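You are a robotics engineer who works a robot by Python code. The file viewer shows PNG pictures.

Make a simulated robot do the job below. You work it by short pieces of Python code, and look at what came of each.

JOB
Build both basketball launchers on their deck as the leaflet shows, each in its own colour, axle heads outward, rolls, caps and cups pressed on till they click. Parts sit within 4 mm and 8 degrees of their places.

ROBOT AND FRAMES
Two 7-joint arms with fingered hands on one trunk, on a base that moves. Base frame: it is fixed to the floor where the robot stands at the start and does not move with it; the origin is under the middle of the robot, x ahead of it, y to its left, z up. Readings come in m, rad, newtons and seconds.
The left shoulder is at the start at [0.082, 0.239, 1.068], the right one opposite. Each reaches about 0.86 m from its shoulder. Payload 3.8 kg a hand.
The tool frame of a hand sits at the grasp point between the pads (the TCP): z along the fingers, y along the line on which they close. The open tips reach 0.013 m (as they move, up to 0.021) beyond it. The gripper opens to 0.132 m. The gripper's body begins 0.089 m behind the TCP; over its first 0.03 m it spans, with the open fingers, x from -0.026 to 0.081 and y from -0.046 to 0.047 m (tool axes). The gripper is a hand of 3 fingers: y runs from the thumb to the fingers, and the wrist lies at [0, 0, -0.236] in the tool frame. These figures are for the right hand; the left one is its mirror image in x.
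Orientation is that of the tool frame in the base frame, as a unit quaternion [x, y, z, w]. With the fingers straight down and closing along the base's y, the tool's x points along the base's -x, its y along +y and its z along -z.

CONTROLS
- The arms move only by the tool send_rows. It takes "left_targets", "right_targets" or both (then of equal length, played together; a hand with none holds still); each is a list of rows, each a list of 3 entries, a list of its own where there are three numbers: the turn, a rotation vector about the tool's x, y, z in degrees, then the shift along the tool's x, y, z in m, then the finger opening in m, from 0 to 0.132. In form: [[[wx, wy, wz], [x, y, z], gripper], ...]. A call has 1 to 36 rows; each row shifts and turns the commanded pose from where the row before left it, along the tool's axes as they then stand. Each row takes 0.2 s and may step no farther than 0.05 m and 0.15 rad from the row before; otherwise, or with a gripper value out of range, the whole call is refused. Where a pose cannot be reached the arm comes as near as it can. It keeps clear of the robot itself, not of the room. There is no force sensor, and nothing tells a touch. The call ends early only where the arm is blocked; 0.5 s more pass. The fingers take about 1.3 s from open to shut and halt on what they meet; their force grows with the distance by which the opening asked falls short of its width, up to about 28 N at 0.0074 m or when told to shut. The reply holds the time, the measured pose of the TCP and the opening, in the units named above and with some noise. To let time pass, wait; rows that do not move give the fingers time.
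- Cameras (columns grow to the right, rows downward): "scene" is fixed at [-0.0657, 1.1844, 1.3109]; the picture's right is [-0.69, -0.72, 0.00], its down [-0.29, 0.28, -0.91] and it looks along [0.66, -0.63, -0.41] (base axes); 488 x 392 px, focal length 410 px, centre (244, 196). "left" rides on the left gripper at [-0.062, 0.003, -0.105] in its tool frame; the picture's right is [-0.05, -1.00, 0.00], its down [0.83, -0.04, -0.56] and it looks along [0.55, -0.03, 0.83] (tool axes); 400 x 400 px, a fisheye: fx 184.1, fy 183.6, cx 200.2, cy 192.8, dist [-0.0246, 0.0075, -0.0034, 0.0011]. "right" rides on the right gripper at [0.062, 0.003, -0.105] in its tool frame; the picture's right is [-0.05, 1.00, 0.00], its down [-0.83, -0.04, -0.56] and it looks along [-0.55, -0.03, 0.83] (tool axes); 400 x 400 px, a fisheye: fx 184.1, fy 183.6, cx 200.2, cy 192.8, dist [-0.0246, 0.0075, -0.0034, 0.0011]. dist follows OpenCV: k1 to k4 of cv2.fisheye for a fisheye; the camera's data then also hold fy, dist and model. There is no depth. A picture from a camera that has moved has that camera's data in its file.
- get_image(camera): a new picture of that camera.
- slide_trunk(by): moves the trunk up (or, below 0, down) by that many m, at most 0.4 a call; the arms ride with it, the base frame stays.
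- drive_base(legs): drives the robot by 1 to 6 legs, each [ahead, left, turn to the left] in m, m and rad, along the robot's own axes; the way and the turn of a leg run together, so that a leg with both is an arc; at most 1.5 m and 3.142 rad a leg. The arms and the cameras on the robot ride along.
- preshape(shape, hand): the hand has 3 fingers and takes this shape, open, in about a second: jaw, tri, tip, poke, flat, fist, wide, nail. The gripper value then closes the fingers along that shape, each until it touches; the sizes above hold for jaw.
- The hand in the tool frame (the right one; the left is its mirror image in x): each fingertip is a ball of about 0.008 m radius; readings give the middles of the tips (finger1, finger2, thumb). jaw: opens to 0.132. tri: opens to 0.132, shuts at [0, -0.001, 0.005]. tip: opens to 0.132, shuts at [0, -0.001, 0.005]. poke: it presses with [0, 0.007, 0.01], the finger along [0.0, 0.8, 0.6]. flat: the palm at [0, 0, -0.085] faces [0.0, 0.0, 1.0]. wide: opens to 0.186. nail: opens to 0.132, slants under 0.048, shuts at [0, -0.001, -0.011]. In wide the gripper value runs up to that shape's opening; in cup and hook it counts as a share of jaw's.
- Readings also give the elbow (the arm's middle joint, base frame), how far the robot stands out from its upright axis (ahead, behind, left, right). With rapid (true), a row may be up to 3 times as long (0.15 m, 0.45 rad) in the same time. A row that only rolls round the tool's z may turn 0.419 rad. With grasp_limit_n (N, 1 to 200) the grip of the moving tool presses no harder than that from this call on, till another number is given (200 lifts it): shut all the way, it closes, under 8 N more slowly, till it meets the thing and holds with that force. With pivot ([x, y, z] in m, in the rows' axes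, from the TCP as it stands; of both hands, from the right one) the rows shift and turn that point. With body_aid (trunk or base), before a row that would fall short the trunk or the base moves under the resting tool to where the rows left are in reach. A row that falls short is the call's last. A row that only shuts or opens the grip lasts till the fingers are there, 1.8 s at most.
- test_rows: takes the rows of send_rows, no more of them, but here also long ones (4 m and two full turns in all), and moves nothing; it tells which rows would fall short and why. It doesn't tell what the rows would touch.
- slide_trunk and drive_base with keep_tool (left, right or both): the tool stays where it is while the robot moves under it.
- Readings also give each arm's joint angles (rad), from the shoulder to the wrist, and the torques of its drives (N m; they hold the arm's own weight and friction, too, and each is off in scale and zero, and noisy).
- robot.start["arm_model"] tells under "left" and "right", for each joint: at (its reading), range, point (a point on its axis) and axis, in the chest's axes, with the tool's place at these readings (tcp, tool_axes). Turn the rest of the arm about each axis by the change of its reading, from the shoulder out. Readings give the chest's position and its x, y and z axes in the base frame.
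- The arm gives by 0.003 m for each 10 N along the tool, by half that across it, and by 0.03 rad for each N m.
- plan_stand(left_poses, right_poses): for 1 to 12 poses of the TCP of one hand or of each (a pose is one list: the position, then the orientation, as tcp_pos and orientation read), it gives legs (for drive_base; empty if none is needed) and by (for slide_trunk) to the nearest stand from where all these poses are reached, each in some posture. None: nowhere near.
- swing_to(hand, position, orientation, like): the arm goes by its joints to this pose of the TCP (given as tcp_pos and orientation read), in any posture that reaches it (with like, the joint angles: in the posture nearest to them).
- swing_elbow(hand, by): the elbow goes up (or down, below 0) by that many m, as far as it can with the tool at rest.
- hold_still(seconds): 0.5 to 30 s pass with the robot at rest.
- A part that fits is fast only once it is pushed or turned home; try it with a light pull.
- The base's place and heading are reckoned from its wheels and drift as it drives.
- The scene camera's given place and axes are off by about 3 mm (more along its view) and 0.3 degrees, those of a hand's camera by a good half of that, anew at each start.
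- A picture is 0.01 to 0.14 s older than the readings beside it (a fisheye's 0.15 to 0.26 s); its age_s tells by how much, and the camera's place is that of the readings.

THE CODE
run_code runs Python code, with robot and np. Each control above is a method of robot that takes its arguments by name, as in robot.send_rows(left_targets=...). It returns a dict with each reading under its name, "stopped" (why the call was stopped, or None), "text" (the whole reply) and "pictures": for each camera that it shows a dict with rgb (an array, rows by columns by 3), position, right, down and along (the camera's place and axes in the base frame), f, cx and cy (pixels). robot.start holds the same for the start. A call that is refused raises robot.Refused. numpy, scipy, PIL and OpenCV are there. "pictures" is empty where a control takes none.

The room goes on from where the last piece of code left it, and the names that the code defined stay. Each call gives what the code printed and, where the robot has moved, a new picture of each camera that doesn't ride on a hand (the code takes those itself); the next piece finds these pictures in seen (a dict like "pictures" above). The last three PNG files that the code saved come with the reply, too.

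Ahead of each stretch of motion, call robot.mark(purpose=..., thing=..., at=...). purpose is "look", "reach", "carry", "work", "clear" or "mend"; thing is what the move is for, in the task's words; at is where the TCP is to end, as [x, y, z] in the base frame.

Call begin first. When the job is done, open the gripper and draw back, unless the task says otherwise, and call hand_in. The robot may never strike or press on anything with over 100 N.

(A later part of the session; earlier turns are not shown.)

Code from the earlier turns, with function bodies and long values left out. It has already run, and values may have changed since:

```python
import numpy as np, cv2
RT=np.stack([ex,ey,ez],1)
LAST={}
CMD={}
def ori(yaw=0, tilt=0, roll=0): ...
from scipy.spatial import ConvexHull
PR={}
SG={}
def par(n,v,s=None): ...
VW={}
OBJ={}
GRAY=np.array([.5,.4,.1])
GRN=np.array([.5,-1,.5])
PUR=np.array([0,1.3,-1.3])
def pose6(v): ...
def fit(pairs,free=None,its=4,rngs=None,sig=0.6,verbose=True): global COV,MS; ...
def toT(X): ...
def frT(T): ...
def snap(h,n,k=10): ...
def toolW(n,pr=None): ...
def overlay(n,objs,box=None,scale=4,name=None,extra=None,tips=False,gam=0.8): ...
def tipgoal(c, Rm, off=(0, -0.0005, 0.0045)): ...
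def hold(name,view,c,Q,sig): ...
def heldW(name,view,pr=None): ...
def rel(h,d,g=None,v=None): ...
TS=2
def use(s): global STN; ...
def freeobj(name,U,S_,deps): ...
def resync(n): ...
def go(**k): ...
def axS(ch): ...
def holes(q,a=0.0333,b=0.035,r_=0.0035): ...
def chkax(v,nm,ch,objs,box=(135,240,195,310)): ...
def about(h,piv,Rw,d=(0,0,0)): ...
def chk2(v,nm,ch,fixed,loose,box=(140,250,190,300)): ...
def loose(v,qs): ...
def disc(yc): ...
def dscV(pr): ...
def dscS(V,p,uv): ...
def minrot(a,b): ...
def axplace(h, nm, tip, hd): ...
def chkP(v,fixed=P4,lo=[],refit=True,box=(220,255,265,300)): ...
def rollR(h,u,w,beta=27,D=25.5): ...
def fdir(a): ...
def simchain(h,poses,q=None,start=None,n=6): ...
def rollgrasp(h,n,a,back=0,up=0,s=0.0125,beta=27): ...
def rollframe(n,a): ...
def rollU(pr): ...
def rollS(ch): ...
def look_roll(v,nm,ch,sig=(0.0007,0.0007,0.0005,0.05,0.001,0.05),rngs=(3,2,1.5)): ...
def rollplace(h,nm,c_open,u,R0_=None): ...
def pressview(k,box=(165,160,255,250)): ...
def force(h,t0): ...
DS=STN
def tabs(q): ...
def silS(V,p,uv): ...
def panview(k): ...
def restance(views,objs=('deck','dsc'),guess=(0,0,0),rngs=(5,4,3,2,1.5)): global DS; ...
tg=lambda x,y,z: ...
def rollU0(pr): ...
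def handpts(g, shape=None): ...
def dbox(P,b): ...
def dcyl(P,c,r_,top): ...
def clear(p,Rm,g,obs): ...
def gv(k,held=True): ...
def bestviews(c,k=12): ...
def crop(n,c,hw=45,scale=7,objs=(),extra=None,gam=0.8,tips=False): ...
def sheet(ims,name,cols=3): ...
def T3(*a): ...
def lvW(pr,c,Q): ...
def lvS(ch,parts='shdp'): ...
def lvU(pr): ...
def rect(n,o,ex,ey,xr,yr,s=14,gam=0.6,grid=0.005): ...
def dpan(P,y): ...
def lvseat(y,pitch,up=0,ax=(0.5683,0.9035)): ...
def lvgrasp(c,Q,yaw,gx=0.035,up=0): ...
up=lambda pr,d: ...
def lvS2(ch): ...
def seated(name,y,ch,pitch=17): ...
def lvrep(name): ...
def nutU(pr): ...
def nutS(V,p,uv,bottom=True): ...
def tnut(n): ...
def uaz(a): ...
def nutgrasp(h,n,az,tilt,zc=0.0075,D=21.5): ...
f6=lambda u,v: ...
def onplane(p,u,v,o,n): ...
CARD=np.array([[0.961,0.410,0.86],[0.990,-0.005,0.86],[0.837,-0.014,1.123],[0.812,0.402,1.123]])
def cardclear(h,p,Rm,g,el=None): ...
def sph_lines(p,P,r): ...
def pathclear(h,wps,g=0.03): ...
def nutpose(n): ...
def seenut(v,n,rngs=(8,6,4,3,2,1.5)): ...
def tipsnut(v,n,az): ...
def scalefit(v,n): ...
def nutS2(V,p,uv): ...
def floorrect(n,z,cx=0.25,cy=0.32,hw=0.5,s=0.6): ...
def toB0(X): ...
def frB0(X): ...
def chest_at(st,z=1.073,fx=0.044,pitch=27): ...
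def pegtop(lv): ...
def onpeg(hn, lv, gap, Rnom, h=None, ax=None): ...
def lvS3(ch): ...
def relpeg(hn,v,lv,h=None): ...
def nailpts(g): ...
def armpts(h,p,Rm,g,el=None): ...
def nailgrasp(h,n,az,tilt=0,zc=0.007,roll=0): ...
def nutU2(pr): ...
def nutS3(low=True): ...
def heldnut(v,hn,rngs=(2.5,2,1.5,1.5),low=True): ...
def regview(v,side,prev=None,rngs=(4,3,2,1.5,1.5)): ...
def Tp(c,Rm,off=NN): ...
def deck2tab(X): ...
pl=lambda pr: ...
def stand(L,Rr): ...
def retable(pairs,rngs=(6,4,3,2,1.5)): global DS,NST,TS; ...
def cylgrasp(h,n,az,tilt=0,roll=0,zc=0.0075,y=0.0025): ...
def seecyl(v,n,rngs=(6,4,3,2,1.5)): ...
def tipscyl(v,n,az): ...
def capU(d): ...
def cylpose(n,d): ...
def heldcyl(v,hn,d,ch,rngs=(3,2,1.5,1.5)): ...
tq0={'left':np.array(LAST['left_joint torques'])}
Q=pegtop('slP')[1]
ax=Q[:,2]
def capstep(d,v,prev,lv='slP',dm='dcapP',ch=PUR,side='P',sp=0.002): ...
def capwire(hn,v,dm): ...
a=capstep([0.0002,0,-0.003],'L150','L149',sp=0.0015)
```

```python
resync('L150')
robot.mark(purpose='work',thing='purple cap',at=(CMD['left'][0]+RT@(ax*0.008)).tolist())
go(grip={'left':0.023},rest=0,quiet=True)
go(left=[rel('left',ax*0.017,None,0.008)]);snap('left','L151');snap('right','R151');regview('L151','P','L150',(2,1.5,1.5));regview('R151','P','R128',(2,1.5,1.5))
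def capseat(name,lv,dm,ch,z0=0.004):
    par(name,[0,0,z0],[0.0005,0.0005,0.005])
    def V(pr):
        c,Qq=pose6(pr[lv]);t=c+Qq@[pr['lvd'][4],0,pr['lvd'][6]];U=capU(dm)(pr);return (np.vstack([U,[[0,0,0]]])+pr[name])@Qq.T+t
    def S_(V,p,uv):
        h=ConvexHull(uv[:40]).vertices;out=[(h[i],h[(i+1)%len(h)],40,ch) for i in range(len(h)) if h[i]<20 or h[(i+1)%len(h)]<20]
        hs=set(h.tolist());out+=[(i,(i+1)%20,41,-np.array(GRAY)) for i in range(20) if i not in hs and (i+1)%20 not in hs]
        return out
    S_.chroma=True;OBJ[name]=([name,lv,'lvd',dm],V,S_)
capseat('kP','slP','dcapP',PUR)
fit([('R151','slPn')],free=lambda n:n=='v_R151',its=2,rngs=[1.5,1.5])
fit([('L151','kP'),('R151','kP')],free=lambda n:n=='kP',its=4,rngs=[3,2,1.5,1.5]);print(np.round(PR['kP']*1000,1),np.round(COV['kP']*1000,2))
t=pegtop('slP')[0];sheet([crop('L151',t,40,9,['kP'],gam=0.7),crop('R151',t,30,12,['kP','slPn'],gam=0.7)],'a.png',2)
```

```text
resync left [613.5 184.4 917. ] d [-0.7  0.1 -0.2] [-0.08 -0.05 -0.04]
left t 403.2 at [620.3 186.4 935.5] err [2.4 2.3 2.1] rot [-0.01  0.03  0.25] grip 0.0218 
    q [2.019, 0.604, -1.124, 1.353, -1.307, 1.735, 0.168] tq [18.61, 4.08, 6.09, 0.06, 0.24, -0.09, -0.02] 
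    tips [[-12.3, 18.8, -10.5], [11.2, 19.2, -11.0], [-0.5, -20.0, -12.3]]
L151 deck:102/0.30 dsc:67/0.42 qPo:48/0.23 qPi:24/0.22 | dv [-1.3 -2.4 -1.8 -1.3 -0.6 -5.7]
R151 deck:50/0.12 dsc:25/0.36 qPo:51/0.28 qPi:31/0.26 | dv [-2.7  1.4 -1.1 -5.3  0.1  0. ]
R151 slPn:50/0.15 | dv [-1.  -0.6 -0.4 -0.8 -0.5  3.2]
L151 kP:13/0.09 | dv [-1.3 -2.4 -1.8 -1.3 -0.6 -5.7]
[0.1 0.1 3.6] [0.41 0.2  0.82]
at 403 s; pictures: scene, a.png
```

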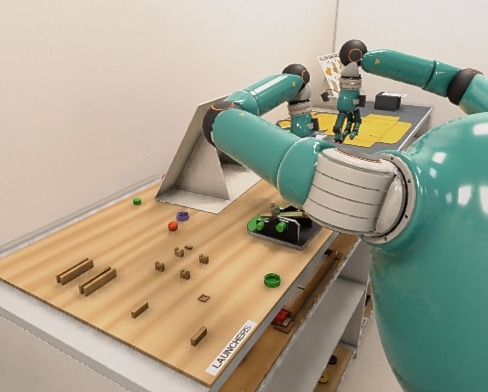

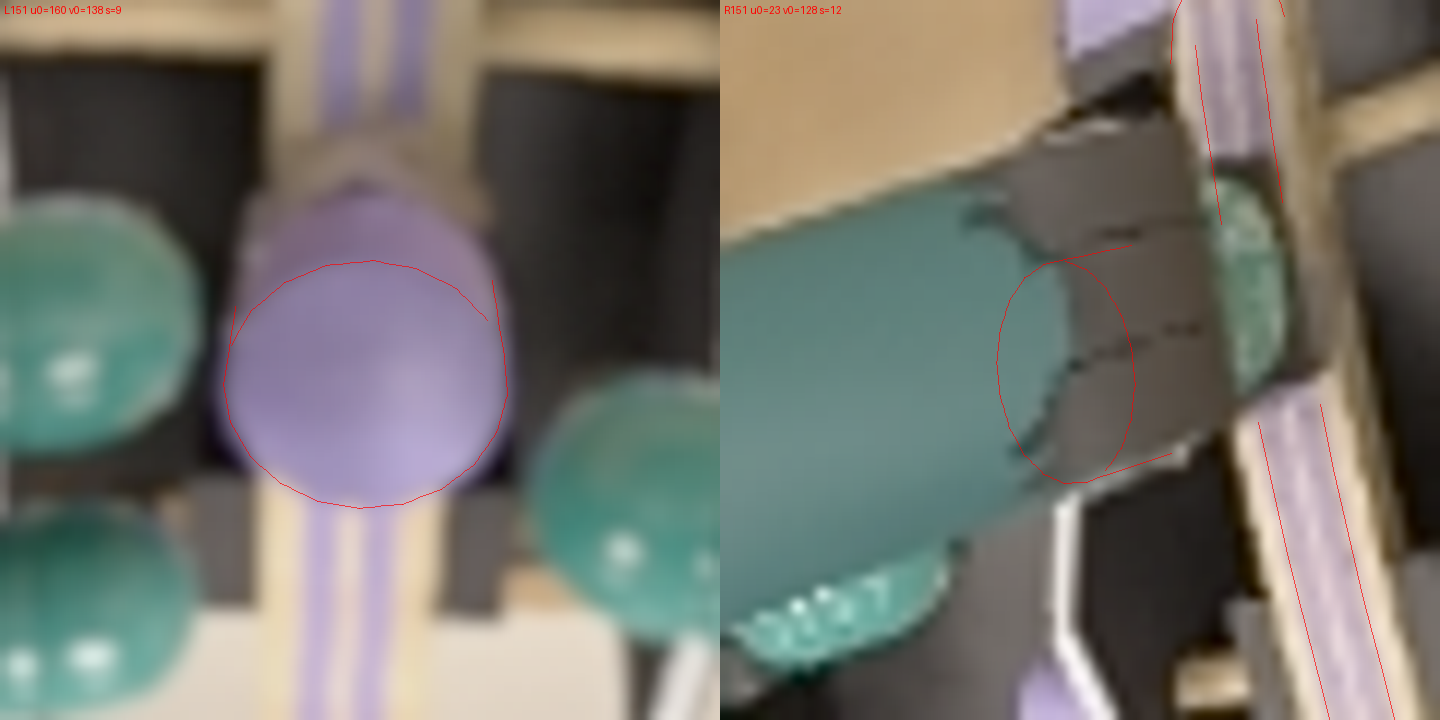

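```python
resync('L151')
def padpose(lv,k,d,Rn):
    t,Qq=pegtop(lv);Rm=RT@minrot(-(RT.T@Rn)[:,2],Qq[:,2])@RT.T@Rn
    return tipgoal(t+Qq@PR[k]-Qq[:,2]*d,Rm,[0.0003,-0.0003,-0.0033]),Rm
Rn=CMD['left'][1];w=padpose('slP','kP',-0.003,Rn);print(np.round((toT(w[0])-toT(CMD['left'][0]))@Q*1000,1))
go(left=[(w[0],w[1],0.0,0.002)],rest=2,grasp_limit_n=5,quiet=True)
tq0={'left':np.array(LAST['left_joint torques'])};p0=toT(np.array(LAST['left_tcp_pos']))
for i,d in enumerate((0.006,0.003,0.003,0.002,0.002)):
    go(left=[rel('left',-ax*d,v=0.003)],quiet=True);F=force('left',tq0['left']);print(i,'moved',np.round((toT(np.array(LAST['left_tcp_pos']))-p0)@Q*1000,1),'F',np.round(F@Q,1),np.round(np.array(LAST['left_fingertips'])*1000,1).tolist())
    if F@ax<-18 or np.abs(F@Q)[:2].max()>6: break
snap('left','L152');regview('L152','P','L151',(3,2,1.5));overlay('L152',['kP','slPn','qPo','qPi','deck'],(110,90,290,270),5,'a.png',gam=0.7,tips=True)
```

```text
resync left [617.7 184.6 933.3] d [-0.2  0.4 -0.1] [-0.04  0.   -0.05]
[-0.1  0.3 -2. ]
left F [-1.   0.7 -4.6] Jy [-0.15  0.2  -0.16  0.06  0.04  0.23  0.  ] res [-0.44  0.63  0.06 -0.16  0.09 -0.06 -0.01]
0 moved [ 0.6 -0.1 -3.1] F [ 0.2  0.7 -4.7] [[-12.4, 2.0, -12.1], [11.7, 3.6, -12.5], [0.0, -5.8, -14.1]]
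left F [-1.4 -1.1 -8.6] Jy [-0.16  0.2  -0.16  0.06  0.04  0.23  0.  ] res [-1.24  0.92  0.69  0.29  0.04 -0.06  0.02]
1 moved [ 0.9 -1.3 -5.4] F [ 0.8 -1.2 -8.7] [[-12.4, 2.0, -12.1], [11.1, 3.9, -13.1], [0.0, -5.8, -14.1]]
left F [ -2.4  -0.4 -12.7] Jy [-0.16  0.2  -0.16  0.06  0.04  0.23  0.  ] res [-0.81  0.81  0.33  0.05  0.07 -0.07 -0.02]
2 moved [ 0.9 -1.2 -6.8] F [  1.   -0.5 -12.9] [[-12.5, 1.9, -13.2], [11.1, 3.9, -13.1], [0.0, -5.8, -14.1]]
left F [ -2.9  -0.1 -15.9] Jy [-0.16  0.2  -0.16  0.06  0.04  0.23  0.  ] res [-0.74  0.91  0.29  0.26  0.06 -0.08 -0.02]
3 moved [ 1.  -1.2 -7.1] F [  1.3  -0.4 -16.1] [[-12.5, 1.9, -13.2], [11.1, 3.9, -13.1], [0.0, -5.8, -14.1]]
left F [ -5.3  -0.5 -16.3] Jy [-0.16  0.2  -0.16  0.06  0.04  0.23  0.  ] res [-0.81  0.41  0.47 -0.08  0.04 -0.02 -0.03]
4 moved [ 0.8 -1.4 -6.9] F [ -0.9  -0.7 -17.1] [[-12.5, 1.9, -13.2], [11.7, 3.9, -14.7], [-0.4, -6.2, -15.0]]
L152 deck:100/0.25 dsc:66/0.51 qPo:50/0.28 qPi:31/0.33 | dv [-1.5 -1.8 -1.8 -0.3  0.  -5. ]
at 413 s; pictures: scene, a.png
```

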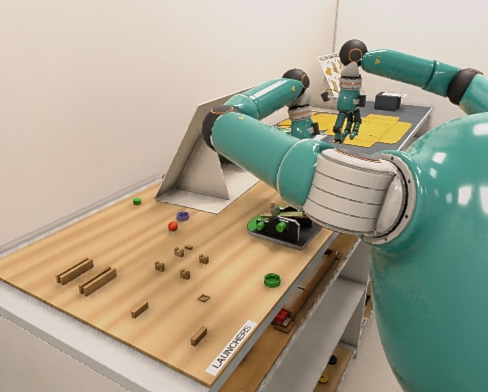

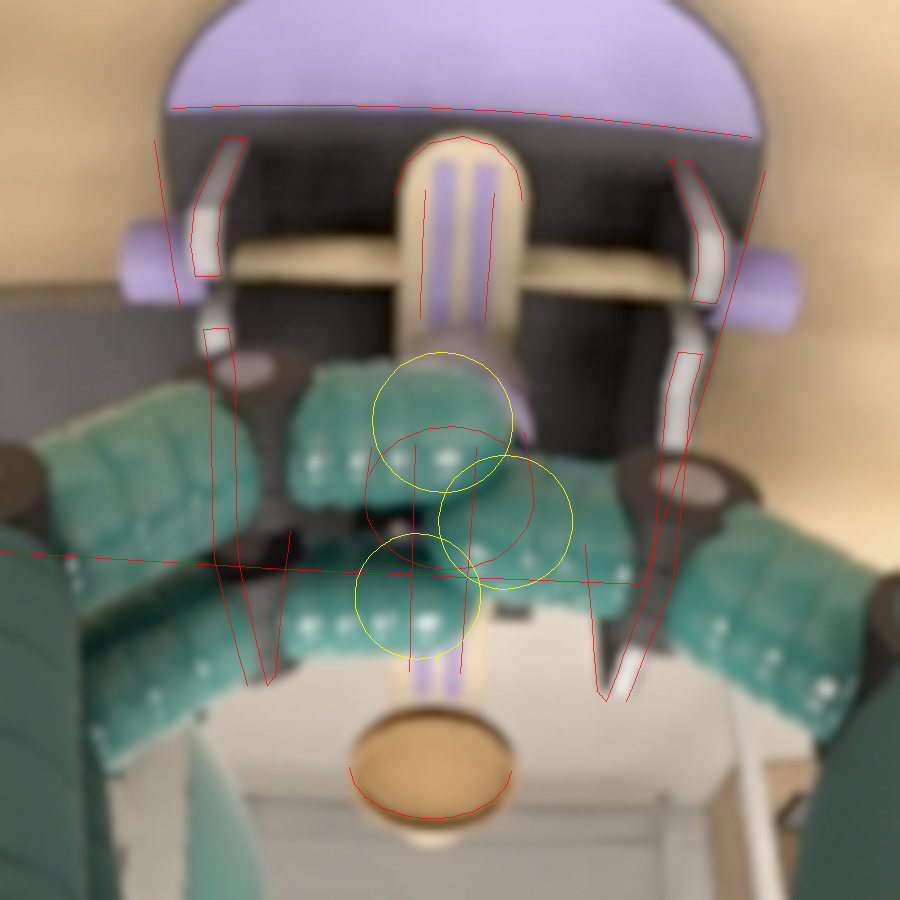

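```python
go(left=[rel('left',-ax*0.003,v=0.003)],rest=1,quiet=True);F=force('left',tq0['left']);print('moved',np.round((toT(np.array(LAST['left_tcp_pos']))-p0)@Q*1000,1),'F',np.round(F@Q,1))
go(left=[rel('left',ax*0.016,None,0.006),rel('left',ax*0.021,0.024,0.002)],rest=2);snap('left','L153');regview('L153','P','L151',(3,2,1.5))
old=PR['slP'].copy();SG['slP'][0][:]=old;fit([('L153','slPn')],free=lambda n:n=='slP',its=3,rngs=[2,1.5,1.5]);lvrep('slP')
fit([('L153','kP')],free=lambda n:n=='kP',its=4,rngs=[3,2,1.5,1.5]);print(np.round(PR['kP']*1000,1),np.round(COV['kP']*1000,2))
t=pegtop('slP')[0];sheet([crop('L151',t,40,9,['kP'],gam=0.7),crop('L153',t,40,9,['kP'],gam=0.7)],'a.png',2)
overlay('L153',['slPn','qPo','qPi','deck'],(110,70,290,270),4,'b.png',gam=0.7)
```

```text
left F [ -4.9   0.6 -16.8] Jy [-0.16  0.2  -0.16  0.06  0.04  0.23  0.  ] res [-0.88  0.66  0.47  0.14  0.04 -0.05 -0.04]
moved [  1.2  -1.6 -10. ] F [ -0.3   0.3 -17.5]
left t 419.7 at [620.2 185.3 933.7] err [2.7 0.5 0.3] rot [ 0.18 -0.23  0.39] grip 0.023 
    q [2.016, 0.6, -1.121, 1.34, -1.302, 1.737, 0.162] tq [18.46, 3.86, 6.11, 0.04, 0.27, -0.04, -0.01] 
    tips [[-12.2, 19.5, -11.3], [12.4, 20.0, -11.0], [-0.4, -21.5, -12.6]]
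L153 deck:101/0.25 dsc:66/0.40 qPo:47/0.25 qPi:27/0.30 | dv [-1.4 -2.1 -0.4 -0.8  1.1 -3.7]
L153 slPn:62/0.15 | dv [-1.4 -2.1 -0.4 -0.8  1.1 -3.7]
slP axle pt [0.5683 0.1839 0.9026] angles [ 0.8 15.2 -0.2] peg top [0.6152 0.1835 0.9284] dish [0.526  0.1838 0.9219]
L153 kP:15/0.16 | dv [-1.4 -2.1 -0.4 -0.8  1.1 -3.7]
[0.  0.2 3.4] [0.42 0.19 0.78]
at 420 s; pictures: scene, a.png, b.png
```

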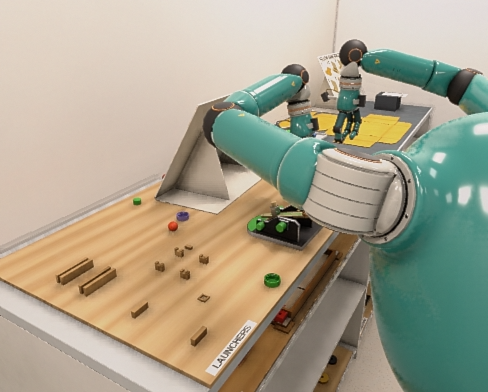

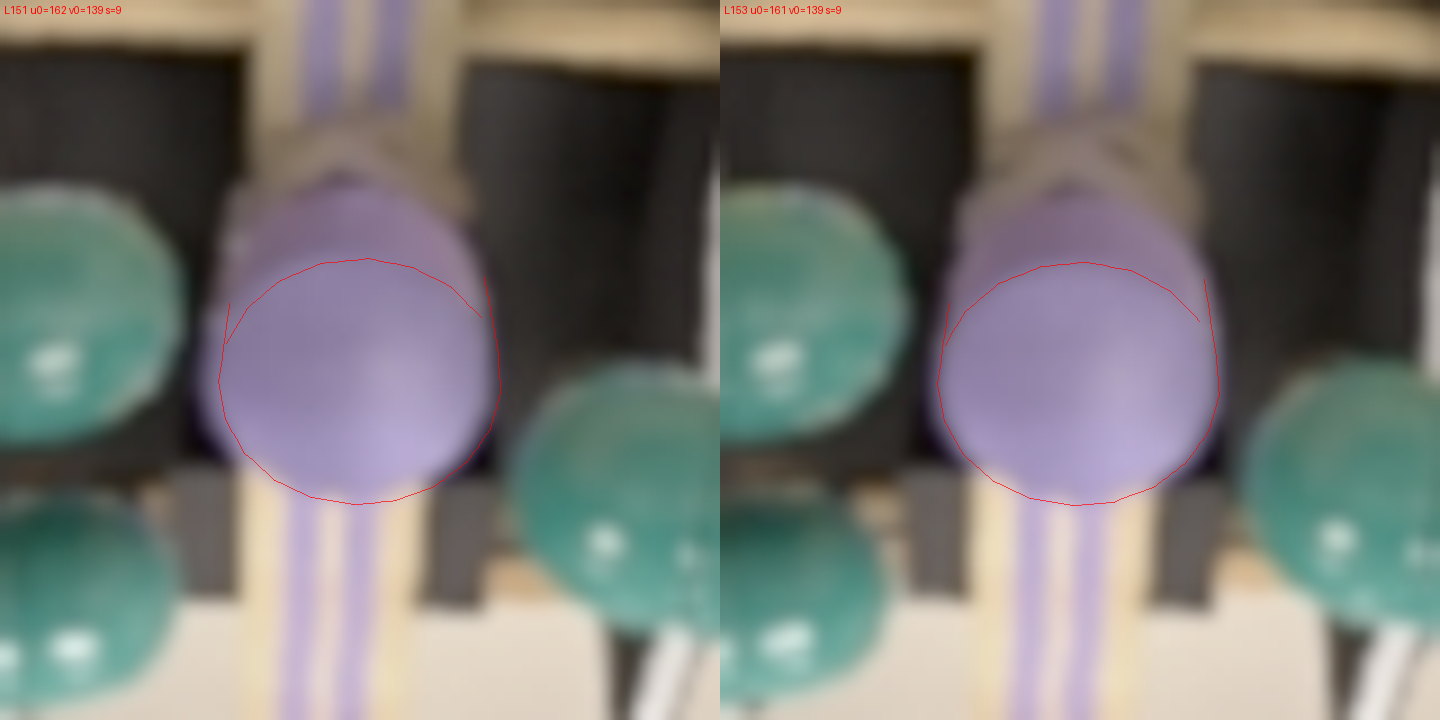

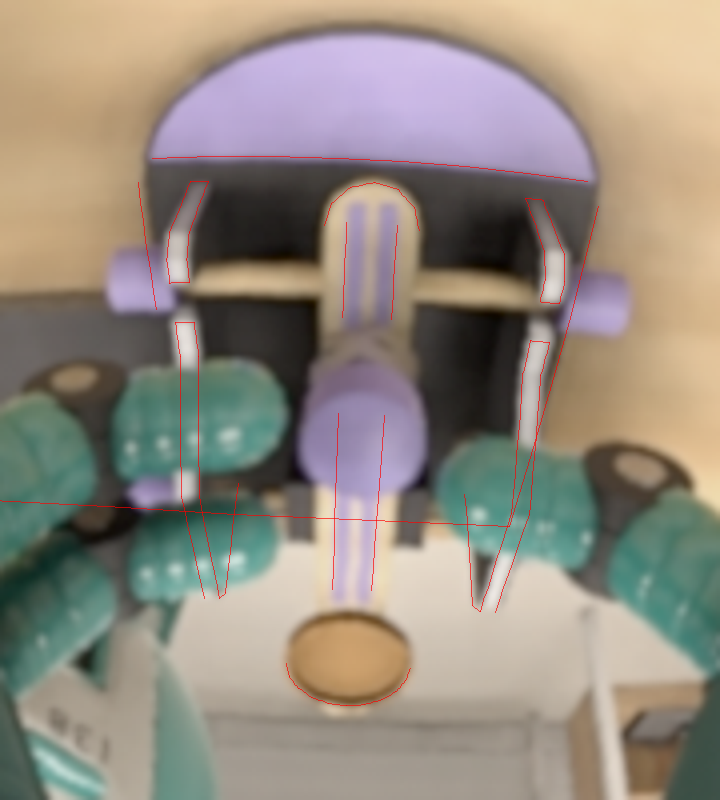

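```python
resync('L153')
def capgrip(lv,k,Rn,up=0):
    t,Qq=pegtop(lv);Rm=RT@minrot(-(RT.T@Rn)[:,2],Qq[:,2])@RT.T@Rn
    return tipgoal(t+Qq@PR[k]+Qq[:,2]*(up-0.0038),Rm,[0.0004,0.0007,-0.0113]),Rm
w=capgrip('slP','kP',CMD['left'][1])
robot.mark(purpose='work',thing='purple cap',at=w[0].tolist())
go(left=[(w[0],w[1],None,0.006)],grip={'left':0.0},grasp_limit_n=5,rest=1,quiet=True);snap('left','L154',5)
go(left=[rel('left',ax*0.0045+[0,0.0008,0],v=0.002)]);snap('left','L155')
for v,pv_ in(('L154','L153'),('L155','L154')):
    regview(v,'P',pv_,(2,1.5,1.5));par('tmpl',PR['slP'],[0.002,0.002,0.005,0.02,0.05,0.02]);freeobj('tmpl',lvU,lvS3(PUR),['lvd']);fit([(v,'tmpl')],free=lambda n:n=='tmpl',its=4,rngs=[4,3,2,1.5]);lvrep('tmpl');print(np.round(toolW(v)[0],4))
sheet([overlay(v,['slPn','qPo','qPi'],(130,90,270,270),5,gam=0.7) for v in('L154','L155')],'a.png',2)
```

```text
resync left [618.1 183.8 933.4] d [ 0.5 -1.  -0. ] [ 0.07 -0.14  0.18]
left t 423.3 at [615.1 185.5 922.1] err [1.4 1.7 0.8] rot [ 0.15 -0.29  0.2 ] grip 0.0124 
    q [1.995, 0.599, -1.127, 1.367, -1.314, 1.716, 0.176] tq [19.11, 4.47, 6.31, -0.08, 0.24, -0.03, 0.01] 
    tips [[-12.7, 12.9, -11.1], [11.7, 14.3, -10.1], [0.1, -15.6, -11.9]]
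L154 deck:91/0.22 dsc:71/0.42 qPo:58/0.34 qPi:33/0.36 | dv [-1.1 -1.5 -0.8 -0.2  0.1 -4.4]
L154 tmpl:61/0.15 | dv [-1.1 -1.5 -0.8 -0.2  0.1 -4.4]
tmpl axle pt [0.568  0.1848 0.902 ] angles [ 1.  15.5  0.5] peg top [0.615  0.1847 0.9276] dish [0.5258 0.1841 0.9214]
[0.6129 0.1837 0.9168]
L155 deck:93/0.32 dsc:67/0.38 qPo:55/0.32 qPi:31/0.35 | dv [-1.6 -2.5 -1.1  0.5  1.4 -6.7]
L155 tmpl:59/0.18 | dv [-1.6 -2.5 -1.1  0.5  1.4 -6.7]
tmpl axle pt [0.5682 0.1849 0.9034] angles [ 0.9 14.6  0.8] peg top [0.6148 0.1852 0.9297] dish [0.5257 0.184  0.9223]
[0.6129 0.184  0.9209]
at 423 s; pictures: scene, a.png
```

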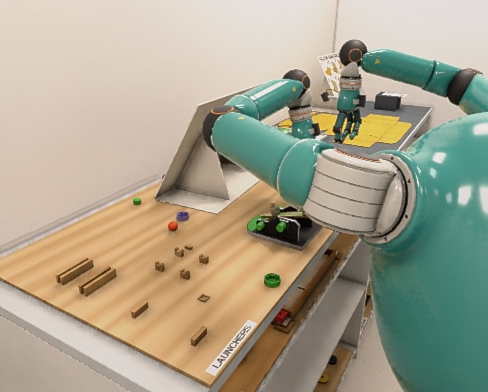

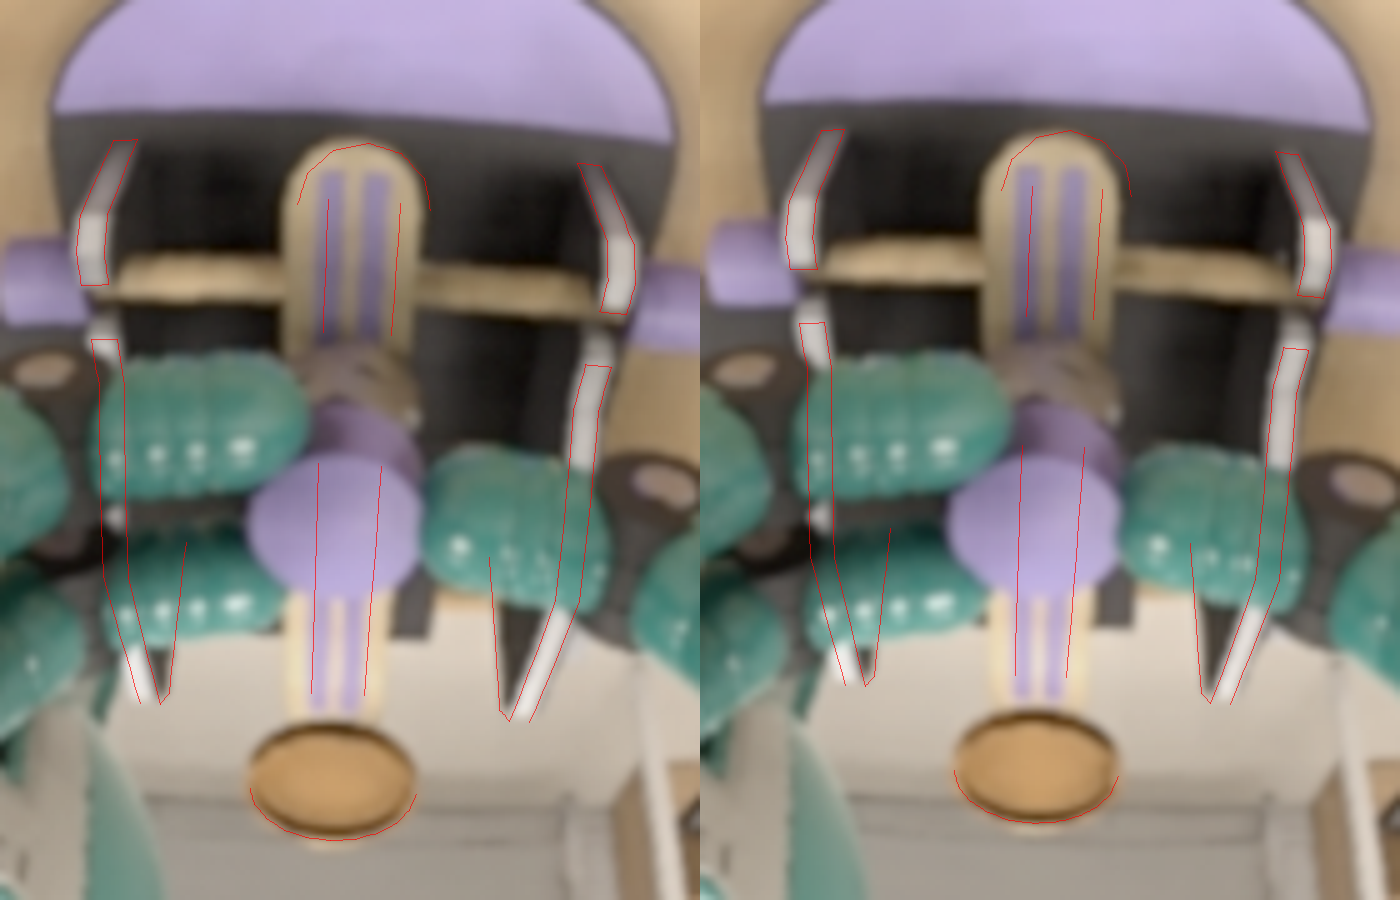

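```python
sheet([overlay(v,[],(175,125,225,215),12,gam=0.6) for v in('L154','L155')],'a.png',2)
def shiftof(a,b,box):
    u0,v0,u1,v1=box;A=cv2.cvtColor(VW[a]['p']['rgb'],cv2.COLOR_RGB2GRAY).astype(np.float32);B=cv2.cvtColor(VW[b]['p']['rgb'],cv2.COLOR_RGB2GRAY).astype(np.float32)
    best=[]
    for dv in np.arange(-5,5.01,0.1):
        for du in np.arange(-1.5,1.51,0.25):
            X=cv2.getRectSubPix(B,(u1-u0,v1-v0),((u0+u1-1)/2+du,(v0+v1-1)/2+dv));best.append((-np.corrcoef(X.ravel(),A[v0:v1,u0:u1].ravel())[0,1],round(du,2),round(dv,2)))
    return min(best)
print('cap top',shiftof('L154','L155',(188,176,212,186)),'nuts',shiftof('L154','L155',(190,154,216,168)),'tip',shiftof('L154','L155',(184,112,218,130)),'bar',shiftof('L154','L155',(160,136,182,152)),'dish',shiftof('L154','L155',(176,230,216,262)))
```

```text
cap top (np.float64(-0.9959991662551337), np.float64(0.0), np.float64(0.3)) nuts (np.float64(-0.9743952424526083), np.float64(-0.25), np.float64(-1.1)) tip (np.float64(-0.9922221941037798), np.float64(-0.5), np.float64(-1.5)) bar (np.float64(-0.9918189015920219), np.float64(1.5), np.float64(-3.4)) dish (np.float64(-0.9664027483359156), np.float64(1.0), np.float64(-2.5))
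at 423 s; pictures: a.png
```

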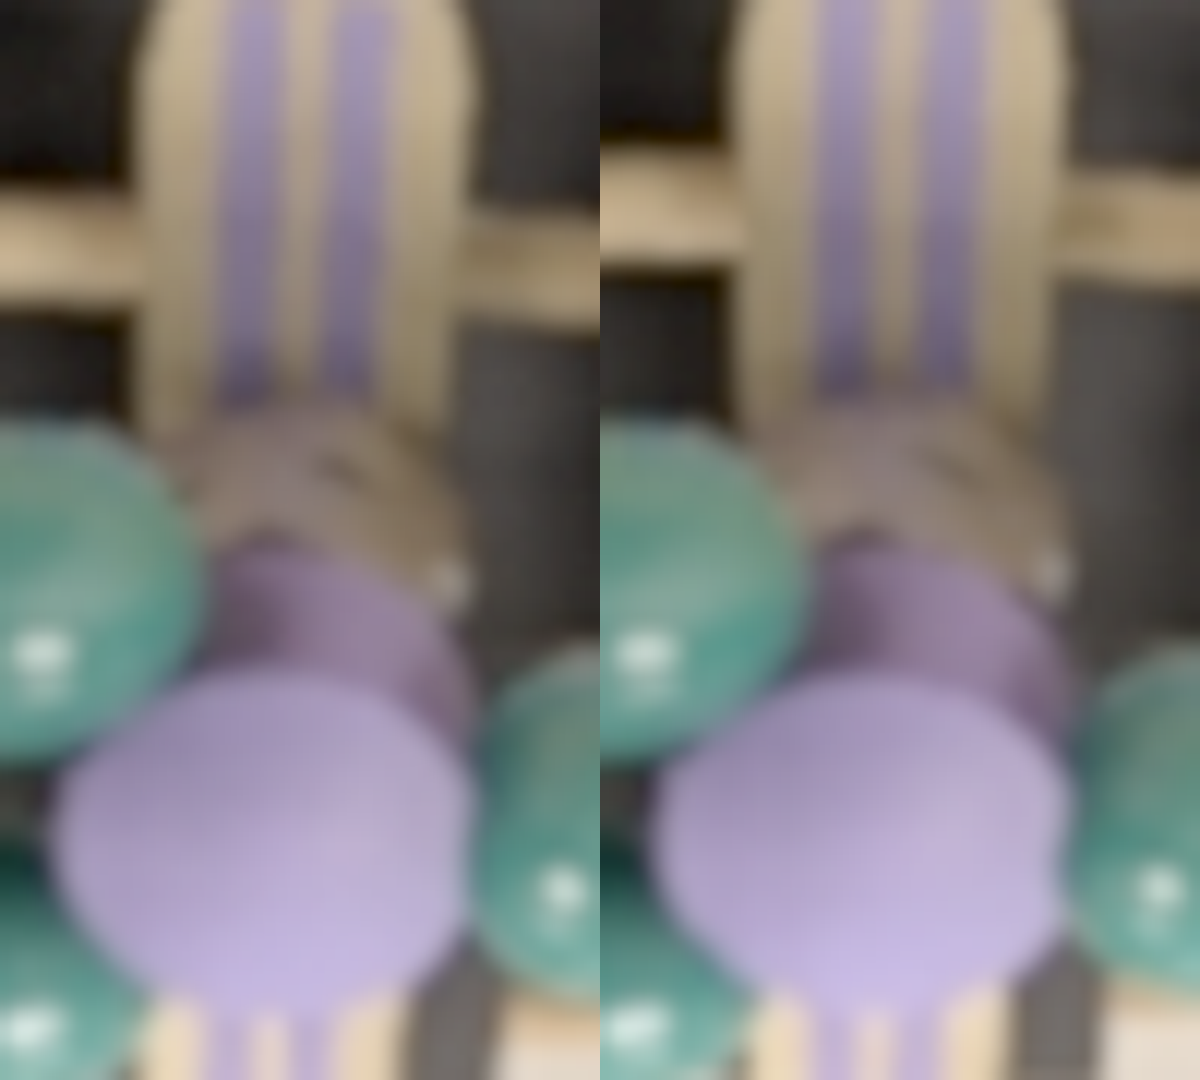

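```python
go(left=[rel('left',-ax*0.004,v=0.003)],rest=0,quiet=True)
robot.mark(purpose='clear',thing='purple cap',at=(CMD['left'][0]+[0.01,0,0.03]).tolist())
go(grip={'left':0.024},rest=0,quiet=True)
go(left=[rel('left',ax*0.03,0.03,0.012)],rest=2,quiet=True);snap('left','L156',5);regview('L156','P','L153',(3,2,1.5))
fit([('L156','slPn')],free=lambda n:n=='slP',its=3,rngs=[2.5,1.5,1.5]);lvrep('slP')
use(TS)
gc=cylgrasp('left','capG',15,2,-1.5,zc=0.0085)
k=dict(left=[(frT(np.array([0.635,0.24,0.968])),ori(0,-11),None,0.03),(frT(np.array([0.69,0.48,0.968])),ori(3,-3),None),(frT(np.array([0.85,0.54,0.94])),ori(10,2),None),(gc[0]+RT@[-0.01,0.025,0.052],gc[1],0.03),(gc[0]+[0,0,0.022],gc[1],0.03,0.016)]);pathclear('left',k['left'])
go(test=True,**k)
```

```text
L156 deck:110/0.21 dsc:65/0.45 qPo:48/0.24 qPi:30/0.25 | dv [-2.7 -2.2 -1.7 -0.4  1.2 -6.8]
L156 slPn:62/0.13 | dv [-2.7 -2.2 -1.7 -0.4  1.2 -6.8]
slP axle pt [0.5682 0.1854 0.9026] angles [ 0.9 15.2  1.2] peg top [0.615  0.186  0.9285] dish [0.5259 0.1843 0.9219]
left card clearance/part/elbow z [(66.5, 73, 1.114), (60.3, 61, 1.126), (69.9, 47, 1.134), (40.7, 47, 1.105), (36.6, 37, 1.092)]
23 rows: ['every row is in reach']
at 427 s; pictures: scene
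```

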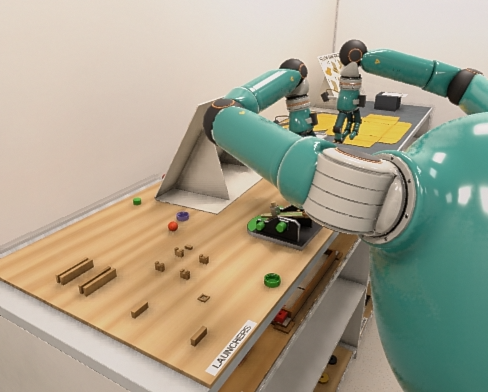

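```python
robot.mark(purpose='reach',thing='green cap',at=gc[0].tolist())
go(**k);snap('left','L157');seecyl('L157','capG');print(tipscyl('L157','capG',15))
overlay('L157',['capG','ball2'],None,3,'a.png',tips=True,extra=[np.linspace(CARD[0],CARD[3],20),np.linspace(CARD[0],CARD[1],20)])
```

```text
left t 431.4 at [983.3 456.4 878.5] err [-0.5  3.1 -0.5] rot [-0.01  0.07  0.22] grip 0.0291 
    q [1.829, 1.028, -1.101, 0.752, -1.649, 1.623, -0.644] tq [17.71, 6.23, 4.27, 0.68, 0.03, -0.1, 0.03] 
    tips [[-10.9, 22.6, -9.6], [11.7, 23.1, -11.4], [0.3, -23.6, -12.2]]
L157 capG:26/0.47 | dv [0. 0. 0. 0. 0. 0.]
capG [0.9818 0.4548]
[[ 12.8  23.7  27.7]
 [ -9.8  24.2  29. ]
 [  1.7 -22.4  31.6]]
at 431 s; pictures: scene, a.png
```

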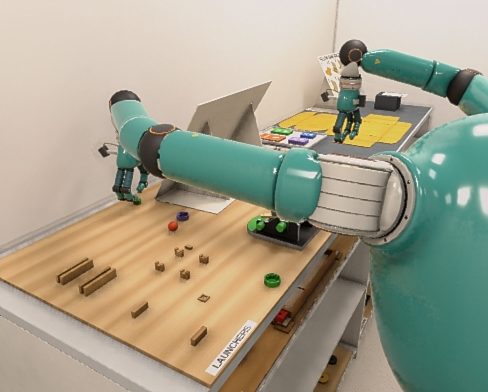

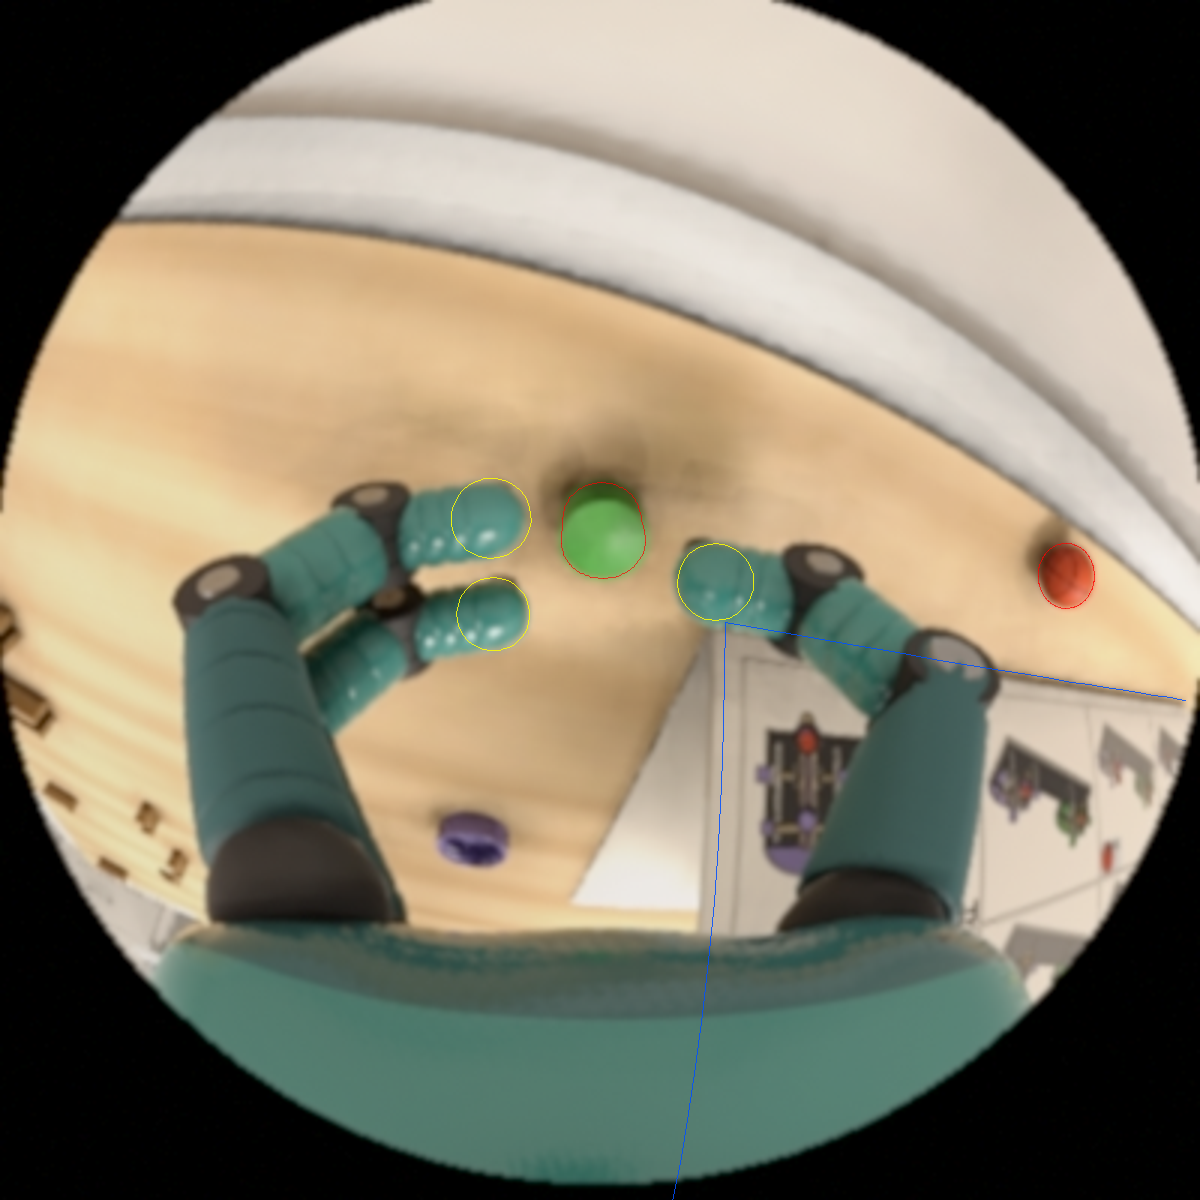

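```python
resync('L157')
gc=cylgrasp('left','capG',15,1,-0.3,zc=0.0086,y=0.0017);print(cardclear('left',*gc,0.03,toT(LAST['left_elbow'])))
go(left=[(gc[0]+[0,0,0.008],gc[1],None,0.008),(gc[0],gc[1],None,0.004)]);snap('left','L158');seecyl('L158','capG',(3,2,1.5));T=tipscyl('L158','capG',15);print(T)
if T[:,2].max()<11 and abs(T[:,0].mean())<2.5:
    hold('hc','L158',*cylpose('capG','dcapG'),[0.002,0.002,0.0006,0.04,0.04,0.001])
    go(grip={'left':0.0},grasp_limit_n=5,rest=1)
    robot.mark(purpose='carry',thing='green cap',at=(CMD['left'][0]+[0,0,0.03]).tolist())
    go(left=[rel('left',[0,0.003,0.016],v=0.008),rel('left',[-0.003,0.014,0.032],v=0.012)]);snap('left','L159')
    a=heldcyl('L159','hc','dcapG',GRN)
    sheet([crop('L158',np.r_[PR['capG'],0.87],45,8,['capG'],tips=True,gam=0.7),crop('L159',heldW('hc','L159')[0],45,8,[],gam=0.7,extra=capwire('hc','L159','dcapG'))],'a.png',2)
```

```text
resync left [983.7 456.1 878.3] d [-0.1  2.9 -0.6] [0.   0.12 0.19]
(np.float64(25.1), 39, 79)
left t 433.1 at [983.9 453.9 857.6] err [1.5 0.8 0.6] rot [-0.06 -0.26  0.35] grip 0.0291 
    q [1.812, 0.99, -1.115, 0.709, -1.658, 1.604, -0.654] tq [18.18, 5.79, 4.14, 0.21, 0.01, -0.09, 0.0] 
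    tips [[-10.9, 22.6, -9.6], [11.7, 23.1, -11.4], [0.3, -23.6, -12.2]]
L158 capG:27/0.46 | dv [0. 0. 0. 0. 0. 0.]
capG [0.9818 0.4556]
[[ 11.5  20.7   7. ]
 [-11.1  21.1   8.4]
 [  0.6 -25.6   9.9]]
left t 434.6 at [983.9 453.8 857.5] err [1.5 0.7 0.5] rot [-0.06 -0.26  0.35] grip 0.0125 
    q [1.812, 0.99, -1.115, 0.709, -1.658, 1.604, -0.654] tq [18.27, 6.03, 4.03, 0.37, 0.03, -0.03, -0.01] 
    tips [[-12.1, 11.5, -10.5], [11.8, 12.9, -10.4], [-0.4, -17.3, -13.1]]
left t 436.4 at [980.9 467.6 889.3] err [1.5 0.4 0.3] rot [-0.06 -0.26  0.35] grip 0.0113 
    q [1.843, 1.051, -1.107, 0.77, -1.648, 1.662, -0.644] tq [18.44, 5.33, 4.31, 0.09, 0.01, -0.02, -0.02] 
    tips [[-11.7, 11.9, -9.9], [11.8, 12.9, -10.4], [0.6, -18.1, -11.9]]
L159 hc@L159:13/0.36 | dv [0. 0. 0. 0. 0. 0.]
hc [  0.6  -0.1 -16. ] axis in tool [-0.6 -0.4] [ 0.5  0.4  0.5 36.1 38.7  1. ] [[8.8, 14.8, -6.1], [-14.2, 9.5, -5.8], [4.8, -17.4, -4.0]]
at 436 s; pictures: scene, a.png
```

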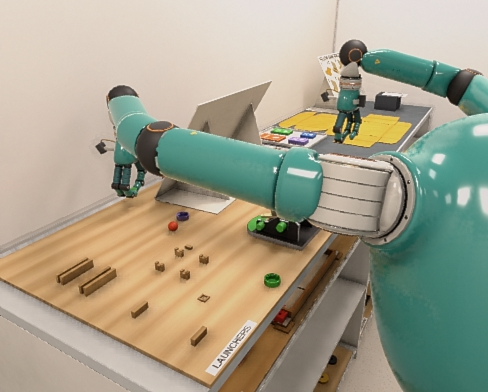

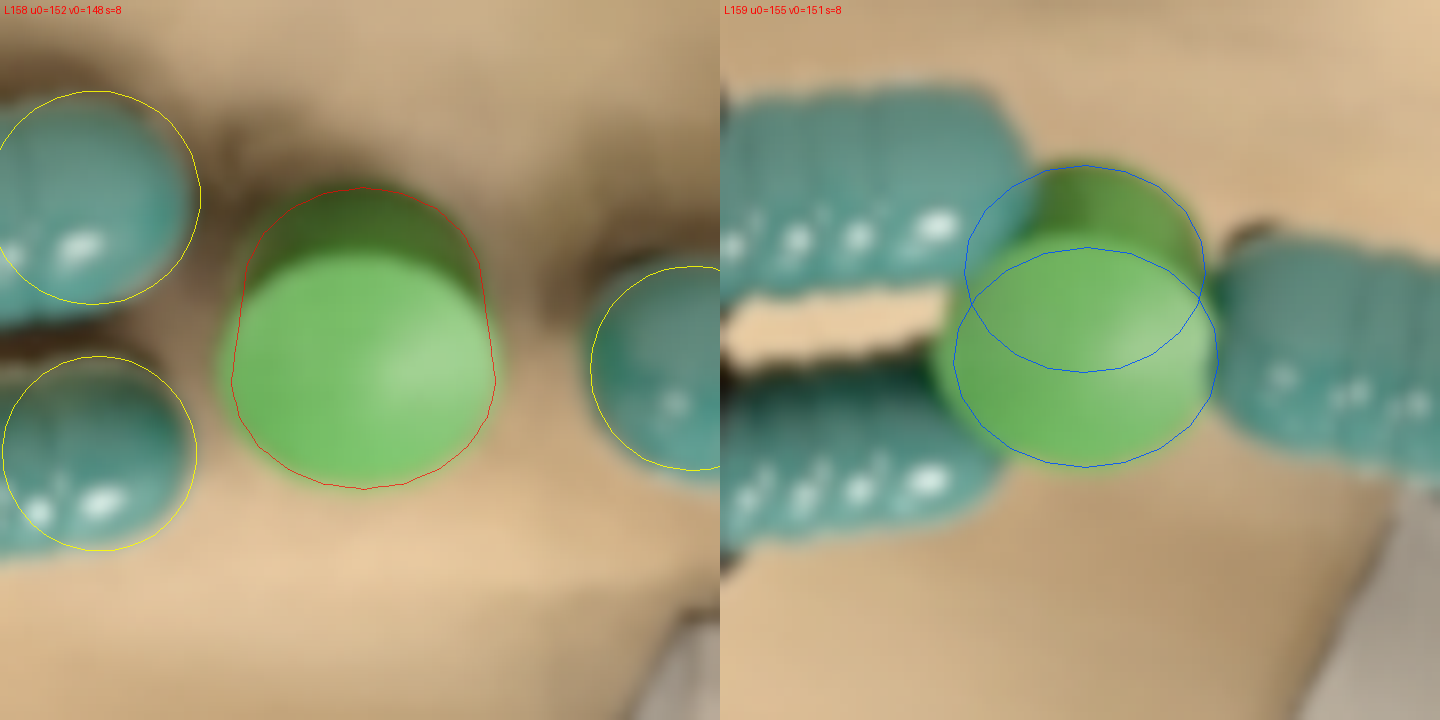

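```python
PR['dcapG'][:]=[0.0105,0.0133];hP=0.0133
SG['hc'][0][1]=0.0007;SG['hc'][1][1]=0.0004;a=heldcyl('L159','hc','dcapG',GRN)
resync('L159')
use(TS);wa=[(frT(np.array([0.94,0.51,0.92])),ori(13,2),None,0.03),(frT(np.array([0.80,0.53,0.945])),ori(7,-1),None)]
use(DS)
h1=onpeg('hc','slG',0.007,ori(0,-15),hP);h0=onpeg('hc','slG',0.027,ori(0,-15),hP)
off=RT@np.array([0.001,0,0])
robot.mark(purpose='carry',thing='green cap',at=h1[0].tolist())
k=dict(left=wa+[(h0[0]+RT@[0.03,0.05,0.005],ori(0,-9),None),(h0[0]+off,h0[1],None,0.03),(h1[0]+off,h1[1],None,0.012)])
use(TS);pathclear('left',k['left']);use(DS)
if go(test=True,**k):
    go(**k);snap('left','L160');regview('L160','G','L143')
    SG['hc'][0][:]=PR['hc'];SG['hc'][1][:3]=0.0006
    a=heldcyl('L160','hc','dcapG',GRN,(2,1.5,1.5));relpeg('hc','L160','slG',hP)
    SG['slG'][0][:]=PR['slG'];fit([('L160','slGn')],free=lambda n:n=='slG',its=3,rngs=[2,1.5,1.5]);lvrep('slG');relpeg('hc','L160','slG',hP)
    overlay('L160',['slG','deck','dsc','qGo','qGi'],(110,90,290,270),6,'a.png',gam=0.7,extra=capwire('hc','L160','dcapG'))
```

```text
L159 hc@L159:17/0.10 | dv [0. 0. 0. 0. 0. 0.]
hc [  0.7   0.5 -15.8] axis in tool [-0.8 -0.1] [ 0.5  0.3  0.5 31.7 37.8  1. ] [[9.1, 14.2, -5.7], [-13.9, 9.0, -5.6], [5.1, -17.9, -3.8]]
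resync left [980.9 467.5 889.9] d [1.5 0.3 0.9] [-0.1  -0.23  0.31]
left card clearance/part/elbow z [(43.7, 41, 1.096), (43.1, 47, 1.112), (68.5, 59, 1.133), (84.2, 62, 1.12), (91.6, 63, 1.112)]
18 rows: ['every row is in reach']
left t 440.1 at [617.9 394.9 934.2] err [-0.8 -1.1  1. ] rot [ 0.32  0.13 -0.25] grip 0.0109 
    q [1.808, 1.262, -1.0, 2.079, -1.14, 1.66, 0.22] tq [13.12, 4.63, 6.11, -0.89, 0.23, -0.07, -0.02] 
    tips [[-12.3, 11.9, -10.6], [12.0, 11.5, -11.4], [0.6, -18.1, -11.9]]
L160 deck:100/0.21 dsc:69/0.53 qGo:27/0.36 qGi:45/0.13 | dv [-0.3 -0.4  0.5 -2.3 -0.3 -6. ]
L160 hc@L160:10/0.07 | dv [-0.3 -0.4  0.5 -2.3 -0.3 -6. ]
hc [  0.7   0.3 -15.9] axis in tool [-0.7  0.5] [ 0.4  0.4  0.5 36.6 35.5  1. ] [[9.5, 14.7, -5.0], [-13.8, 7.9, -4.5], [5.0, -17.7, -4.1]]
underside from peg top [-0.7 -1.2  8.4] tilt [-0.   0.3]
L160 slGn:42/0.21 | dv [-0.3 -0.4  0.5 -2.3 -0.3 -6. ]
slG axle pt [0.5692 0.396  0.9034] angles [-0.6 15.4  0.3] peg top [0.6161 0.3965 0.929 ] dish [0.527  0.3959 0.9228]
underside from peg top [-1.2 -1.2  8.2] tilt [-0.1  0.2]
at 440 s; pictures: scene, a.png
```

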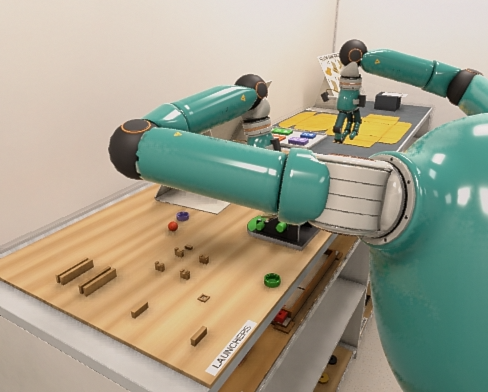

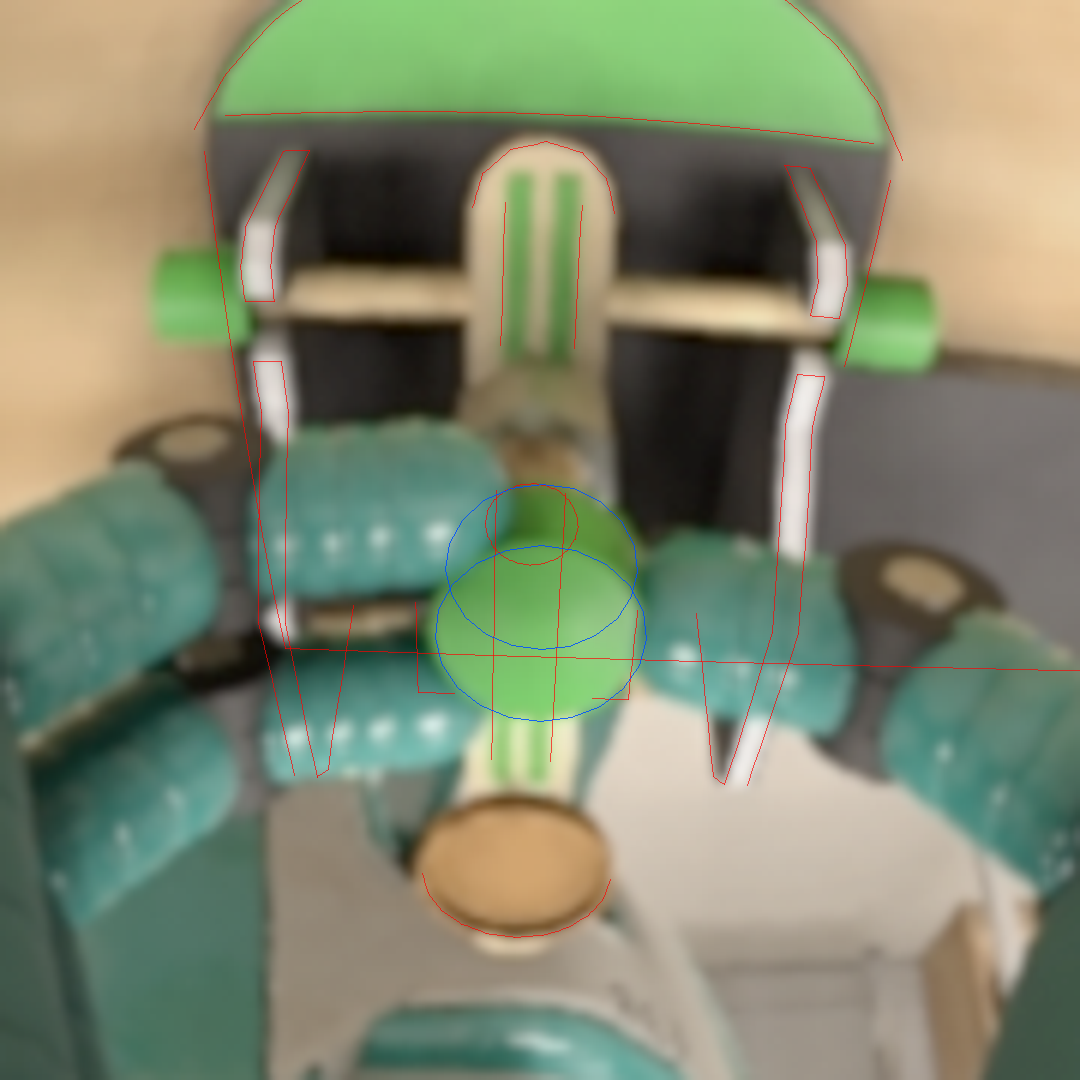

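```python
resync('L160')
tq0={'left':np.array(LAST['left_joint torques'])}
Q=pegtop('slG')[1];ax=Q[:,2]
go(left=[rel('left',Q@[0.0008,0.0006,-0.006],v=0.003),rel('left',Q@[0.0008,0.0006,-0.0125],v=0.002)]);snap('left','L161');F=force('left',tq0['left'])
regview('L161','G','L160',(2,1.5,1.5));SG['hc'][1][:3]=0.001;a=heldcyl('L161','hc','dcapG',GRN,(2,1.5,1.5));relpeg('hc','L161','slG',hP);print('cap shift in picture',shiftof('L160','L161',(184,172,216,214)))
sheet([overlay(v,[],(170,140,230,220),9,gam=0.7,extra=capwire('hc',v,'dcapG')) for v in('L160','L161')],'a.png',2)
```

```text
resync left [617.3 395.2 934.6] d [-1.4 -0.8  1.4] [ 0.2   0.15 -0.57]
left t 442.0 at [616.7 395.9 921.7] err [ 1.9  0.3 -0.6] rot [ 0.12 -0.01  0.32] grip 0.0104 
    q [1.784, 1.258, -1.009, 2.094, -1.166, 1.639, 0.223] tq [13.33, 4.29, 5.93, -1.06, 0.16, -0.09, -0.01] 
    tips [[-12.2, 11.3, -10.6], [11.9, 10.7, -12.1], [-0.2, -15.7, -11.2]]
left F [ 0.2 -0.3 -0.3] Jy [-0.16  0.22 -0.16  0.11  0.05  0.23  0.  ] res [ 0.26 -0.31 -0.14 -0.11  0.    0.02  0.01]
L161 deck:92/0.14 dsc:66/0.54 qGo:26/0.56 qGi:53/0.15 | dv [-0.5 -0.3 -0.  -3.3 -0.  -5.5]
L161 hc@L161:13/0.11 | dv [-0.5 -0.3 -0.  -3.3 -0.  -5.5]
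hc [  1.4  -0.1 -16.9] axis in tool [-1.2  0.6] [ 0.6  0.4  0.7 37.6 37.9  1. ] [[10.2, 14.7, -5.9], [-12.9, 7.7, -4.9], [5.8, -14.5, -5.8]]
underside from peg top [-0.7 -1.2 -3.8] tilt [0.4 0.5]
cap shift in picture (np.float64(-0.9233797837141848), np.float64(1.5), np.float64(1.8))
at 442 s; pictures: scene, a.png
```

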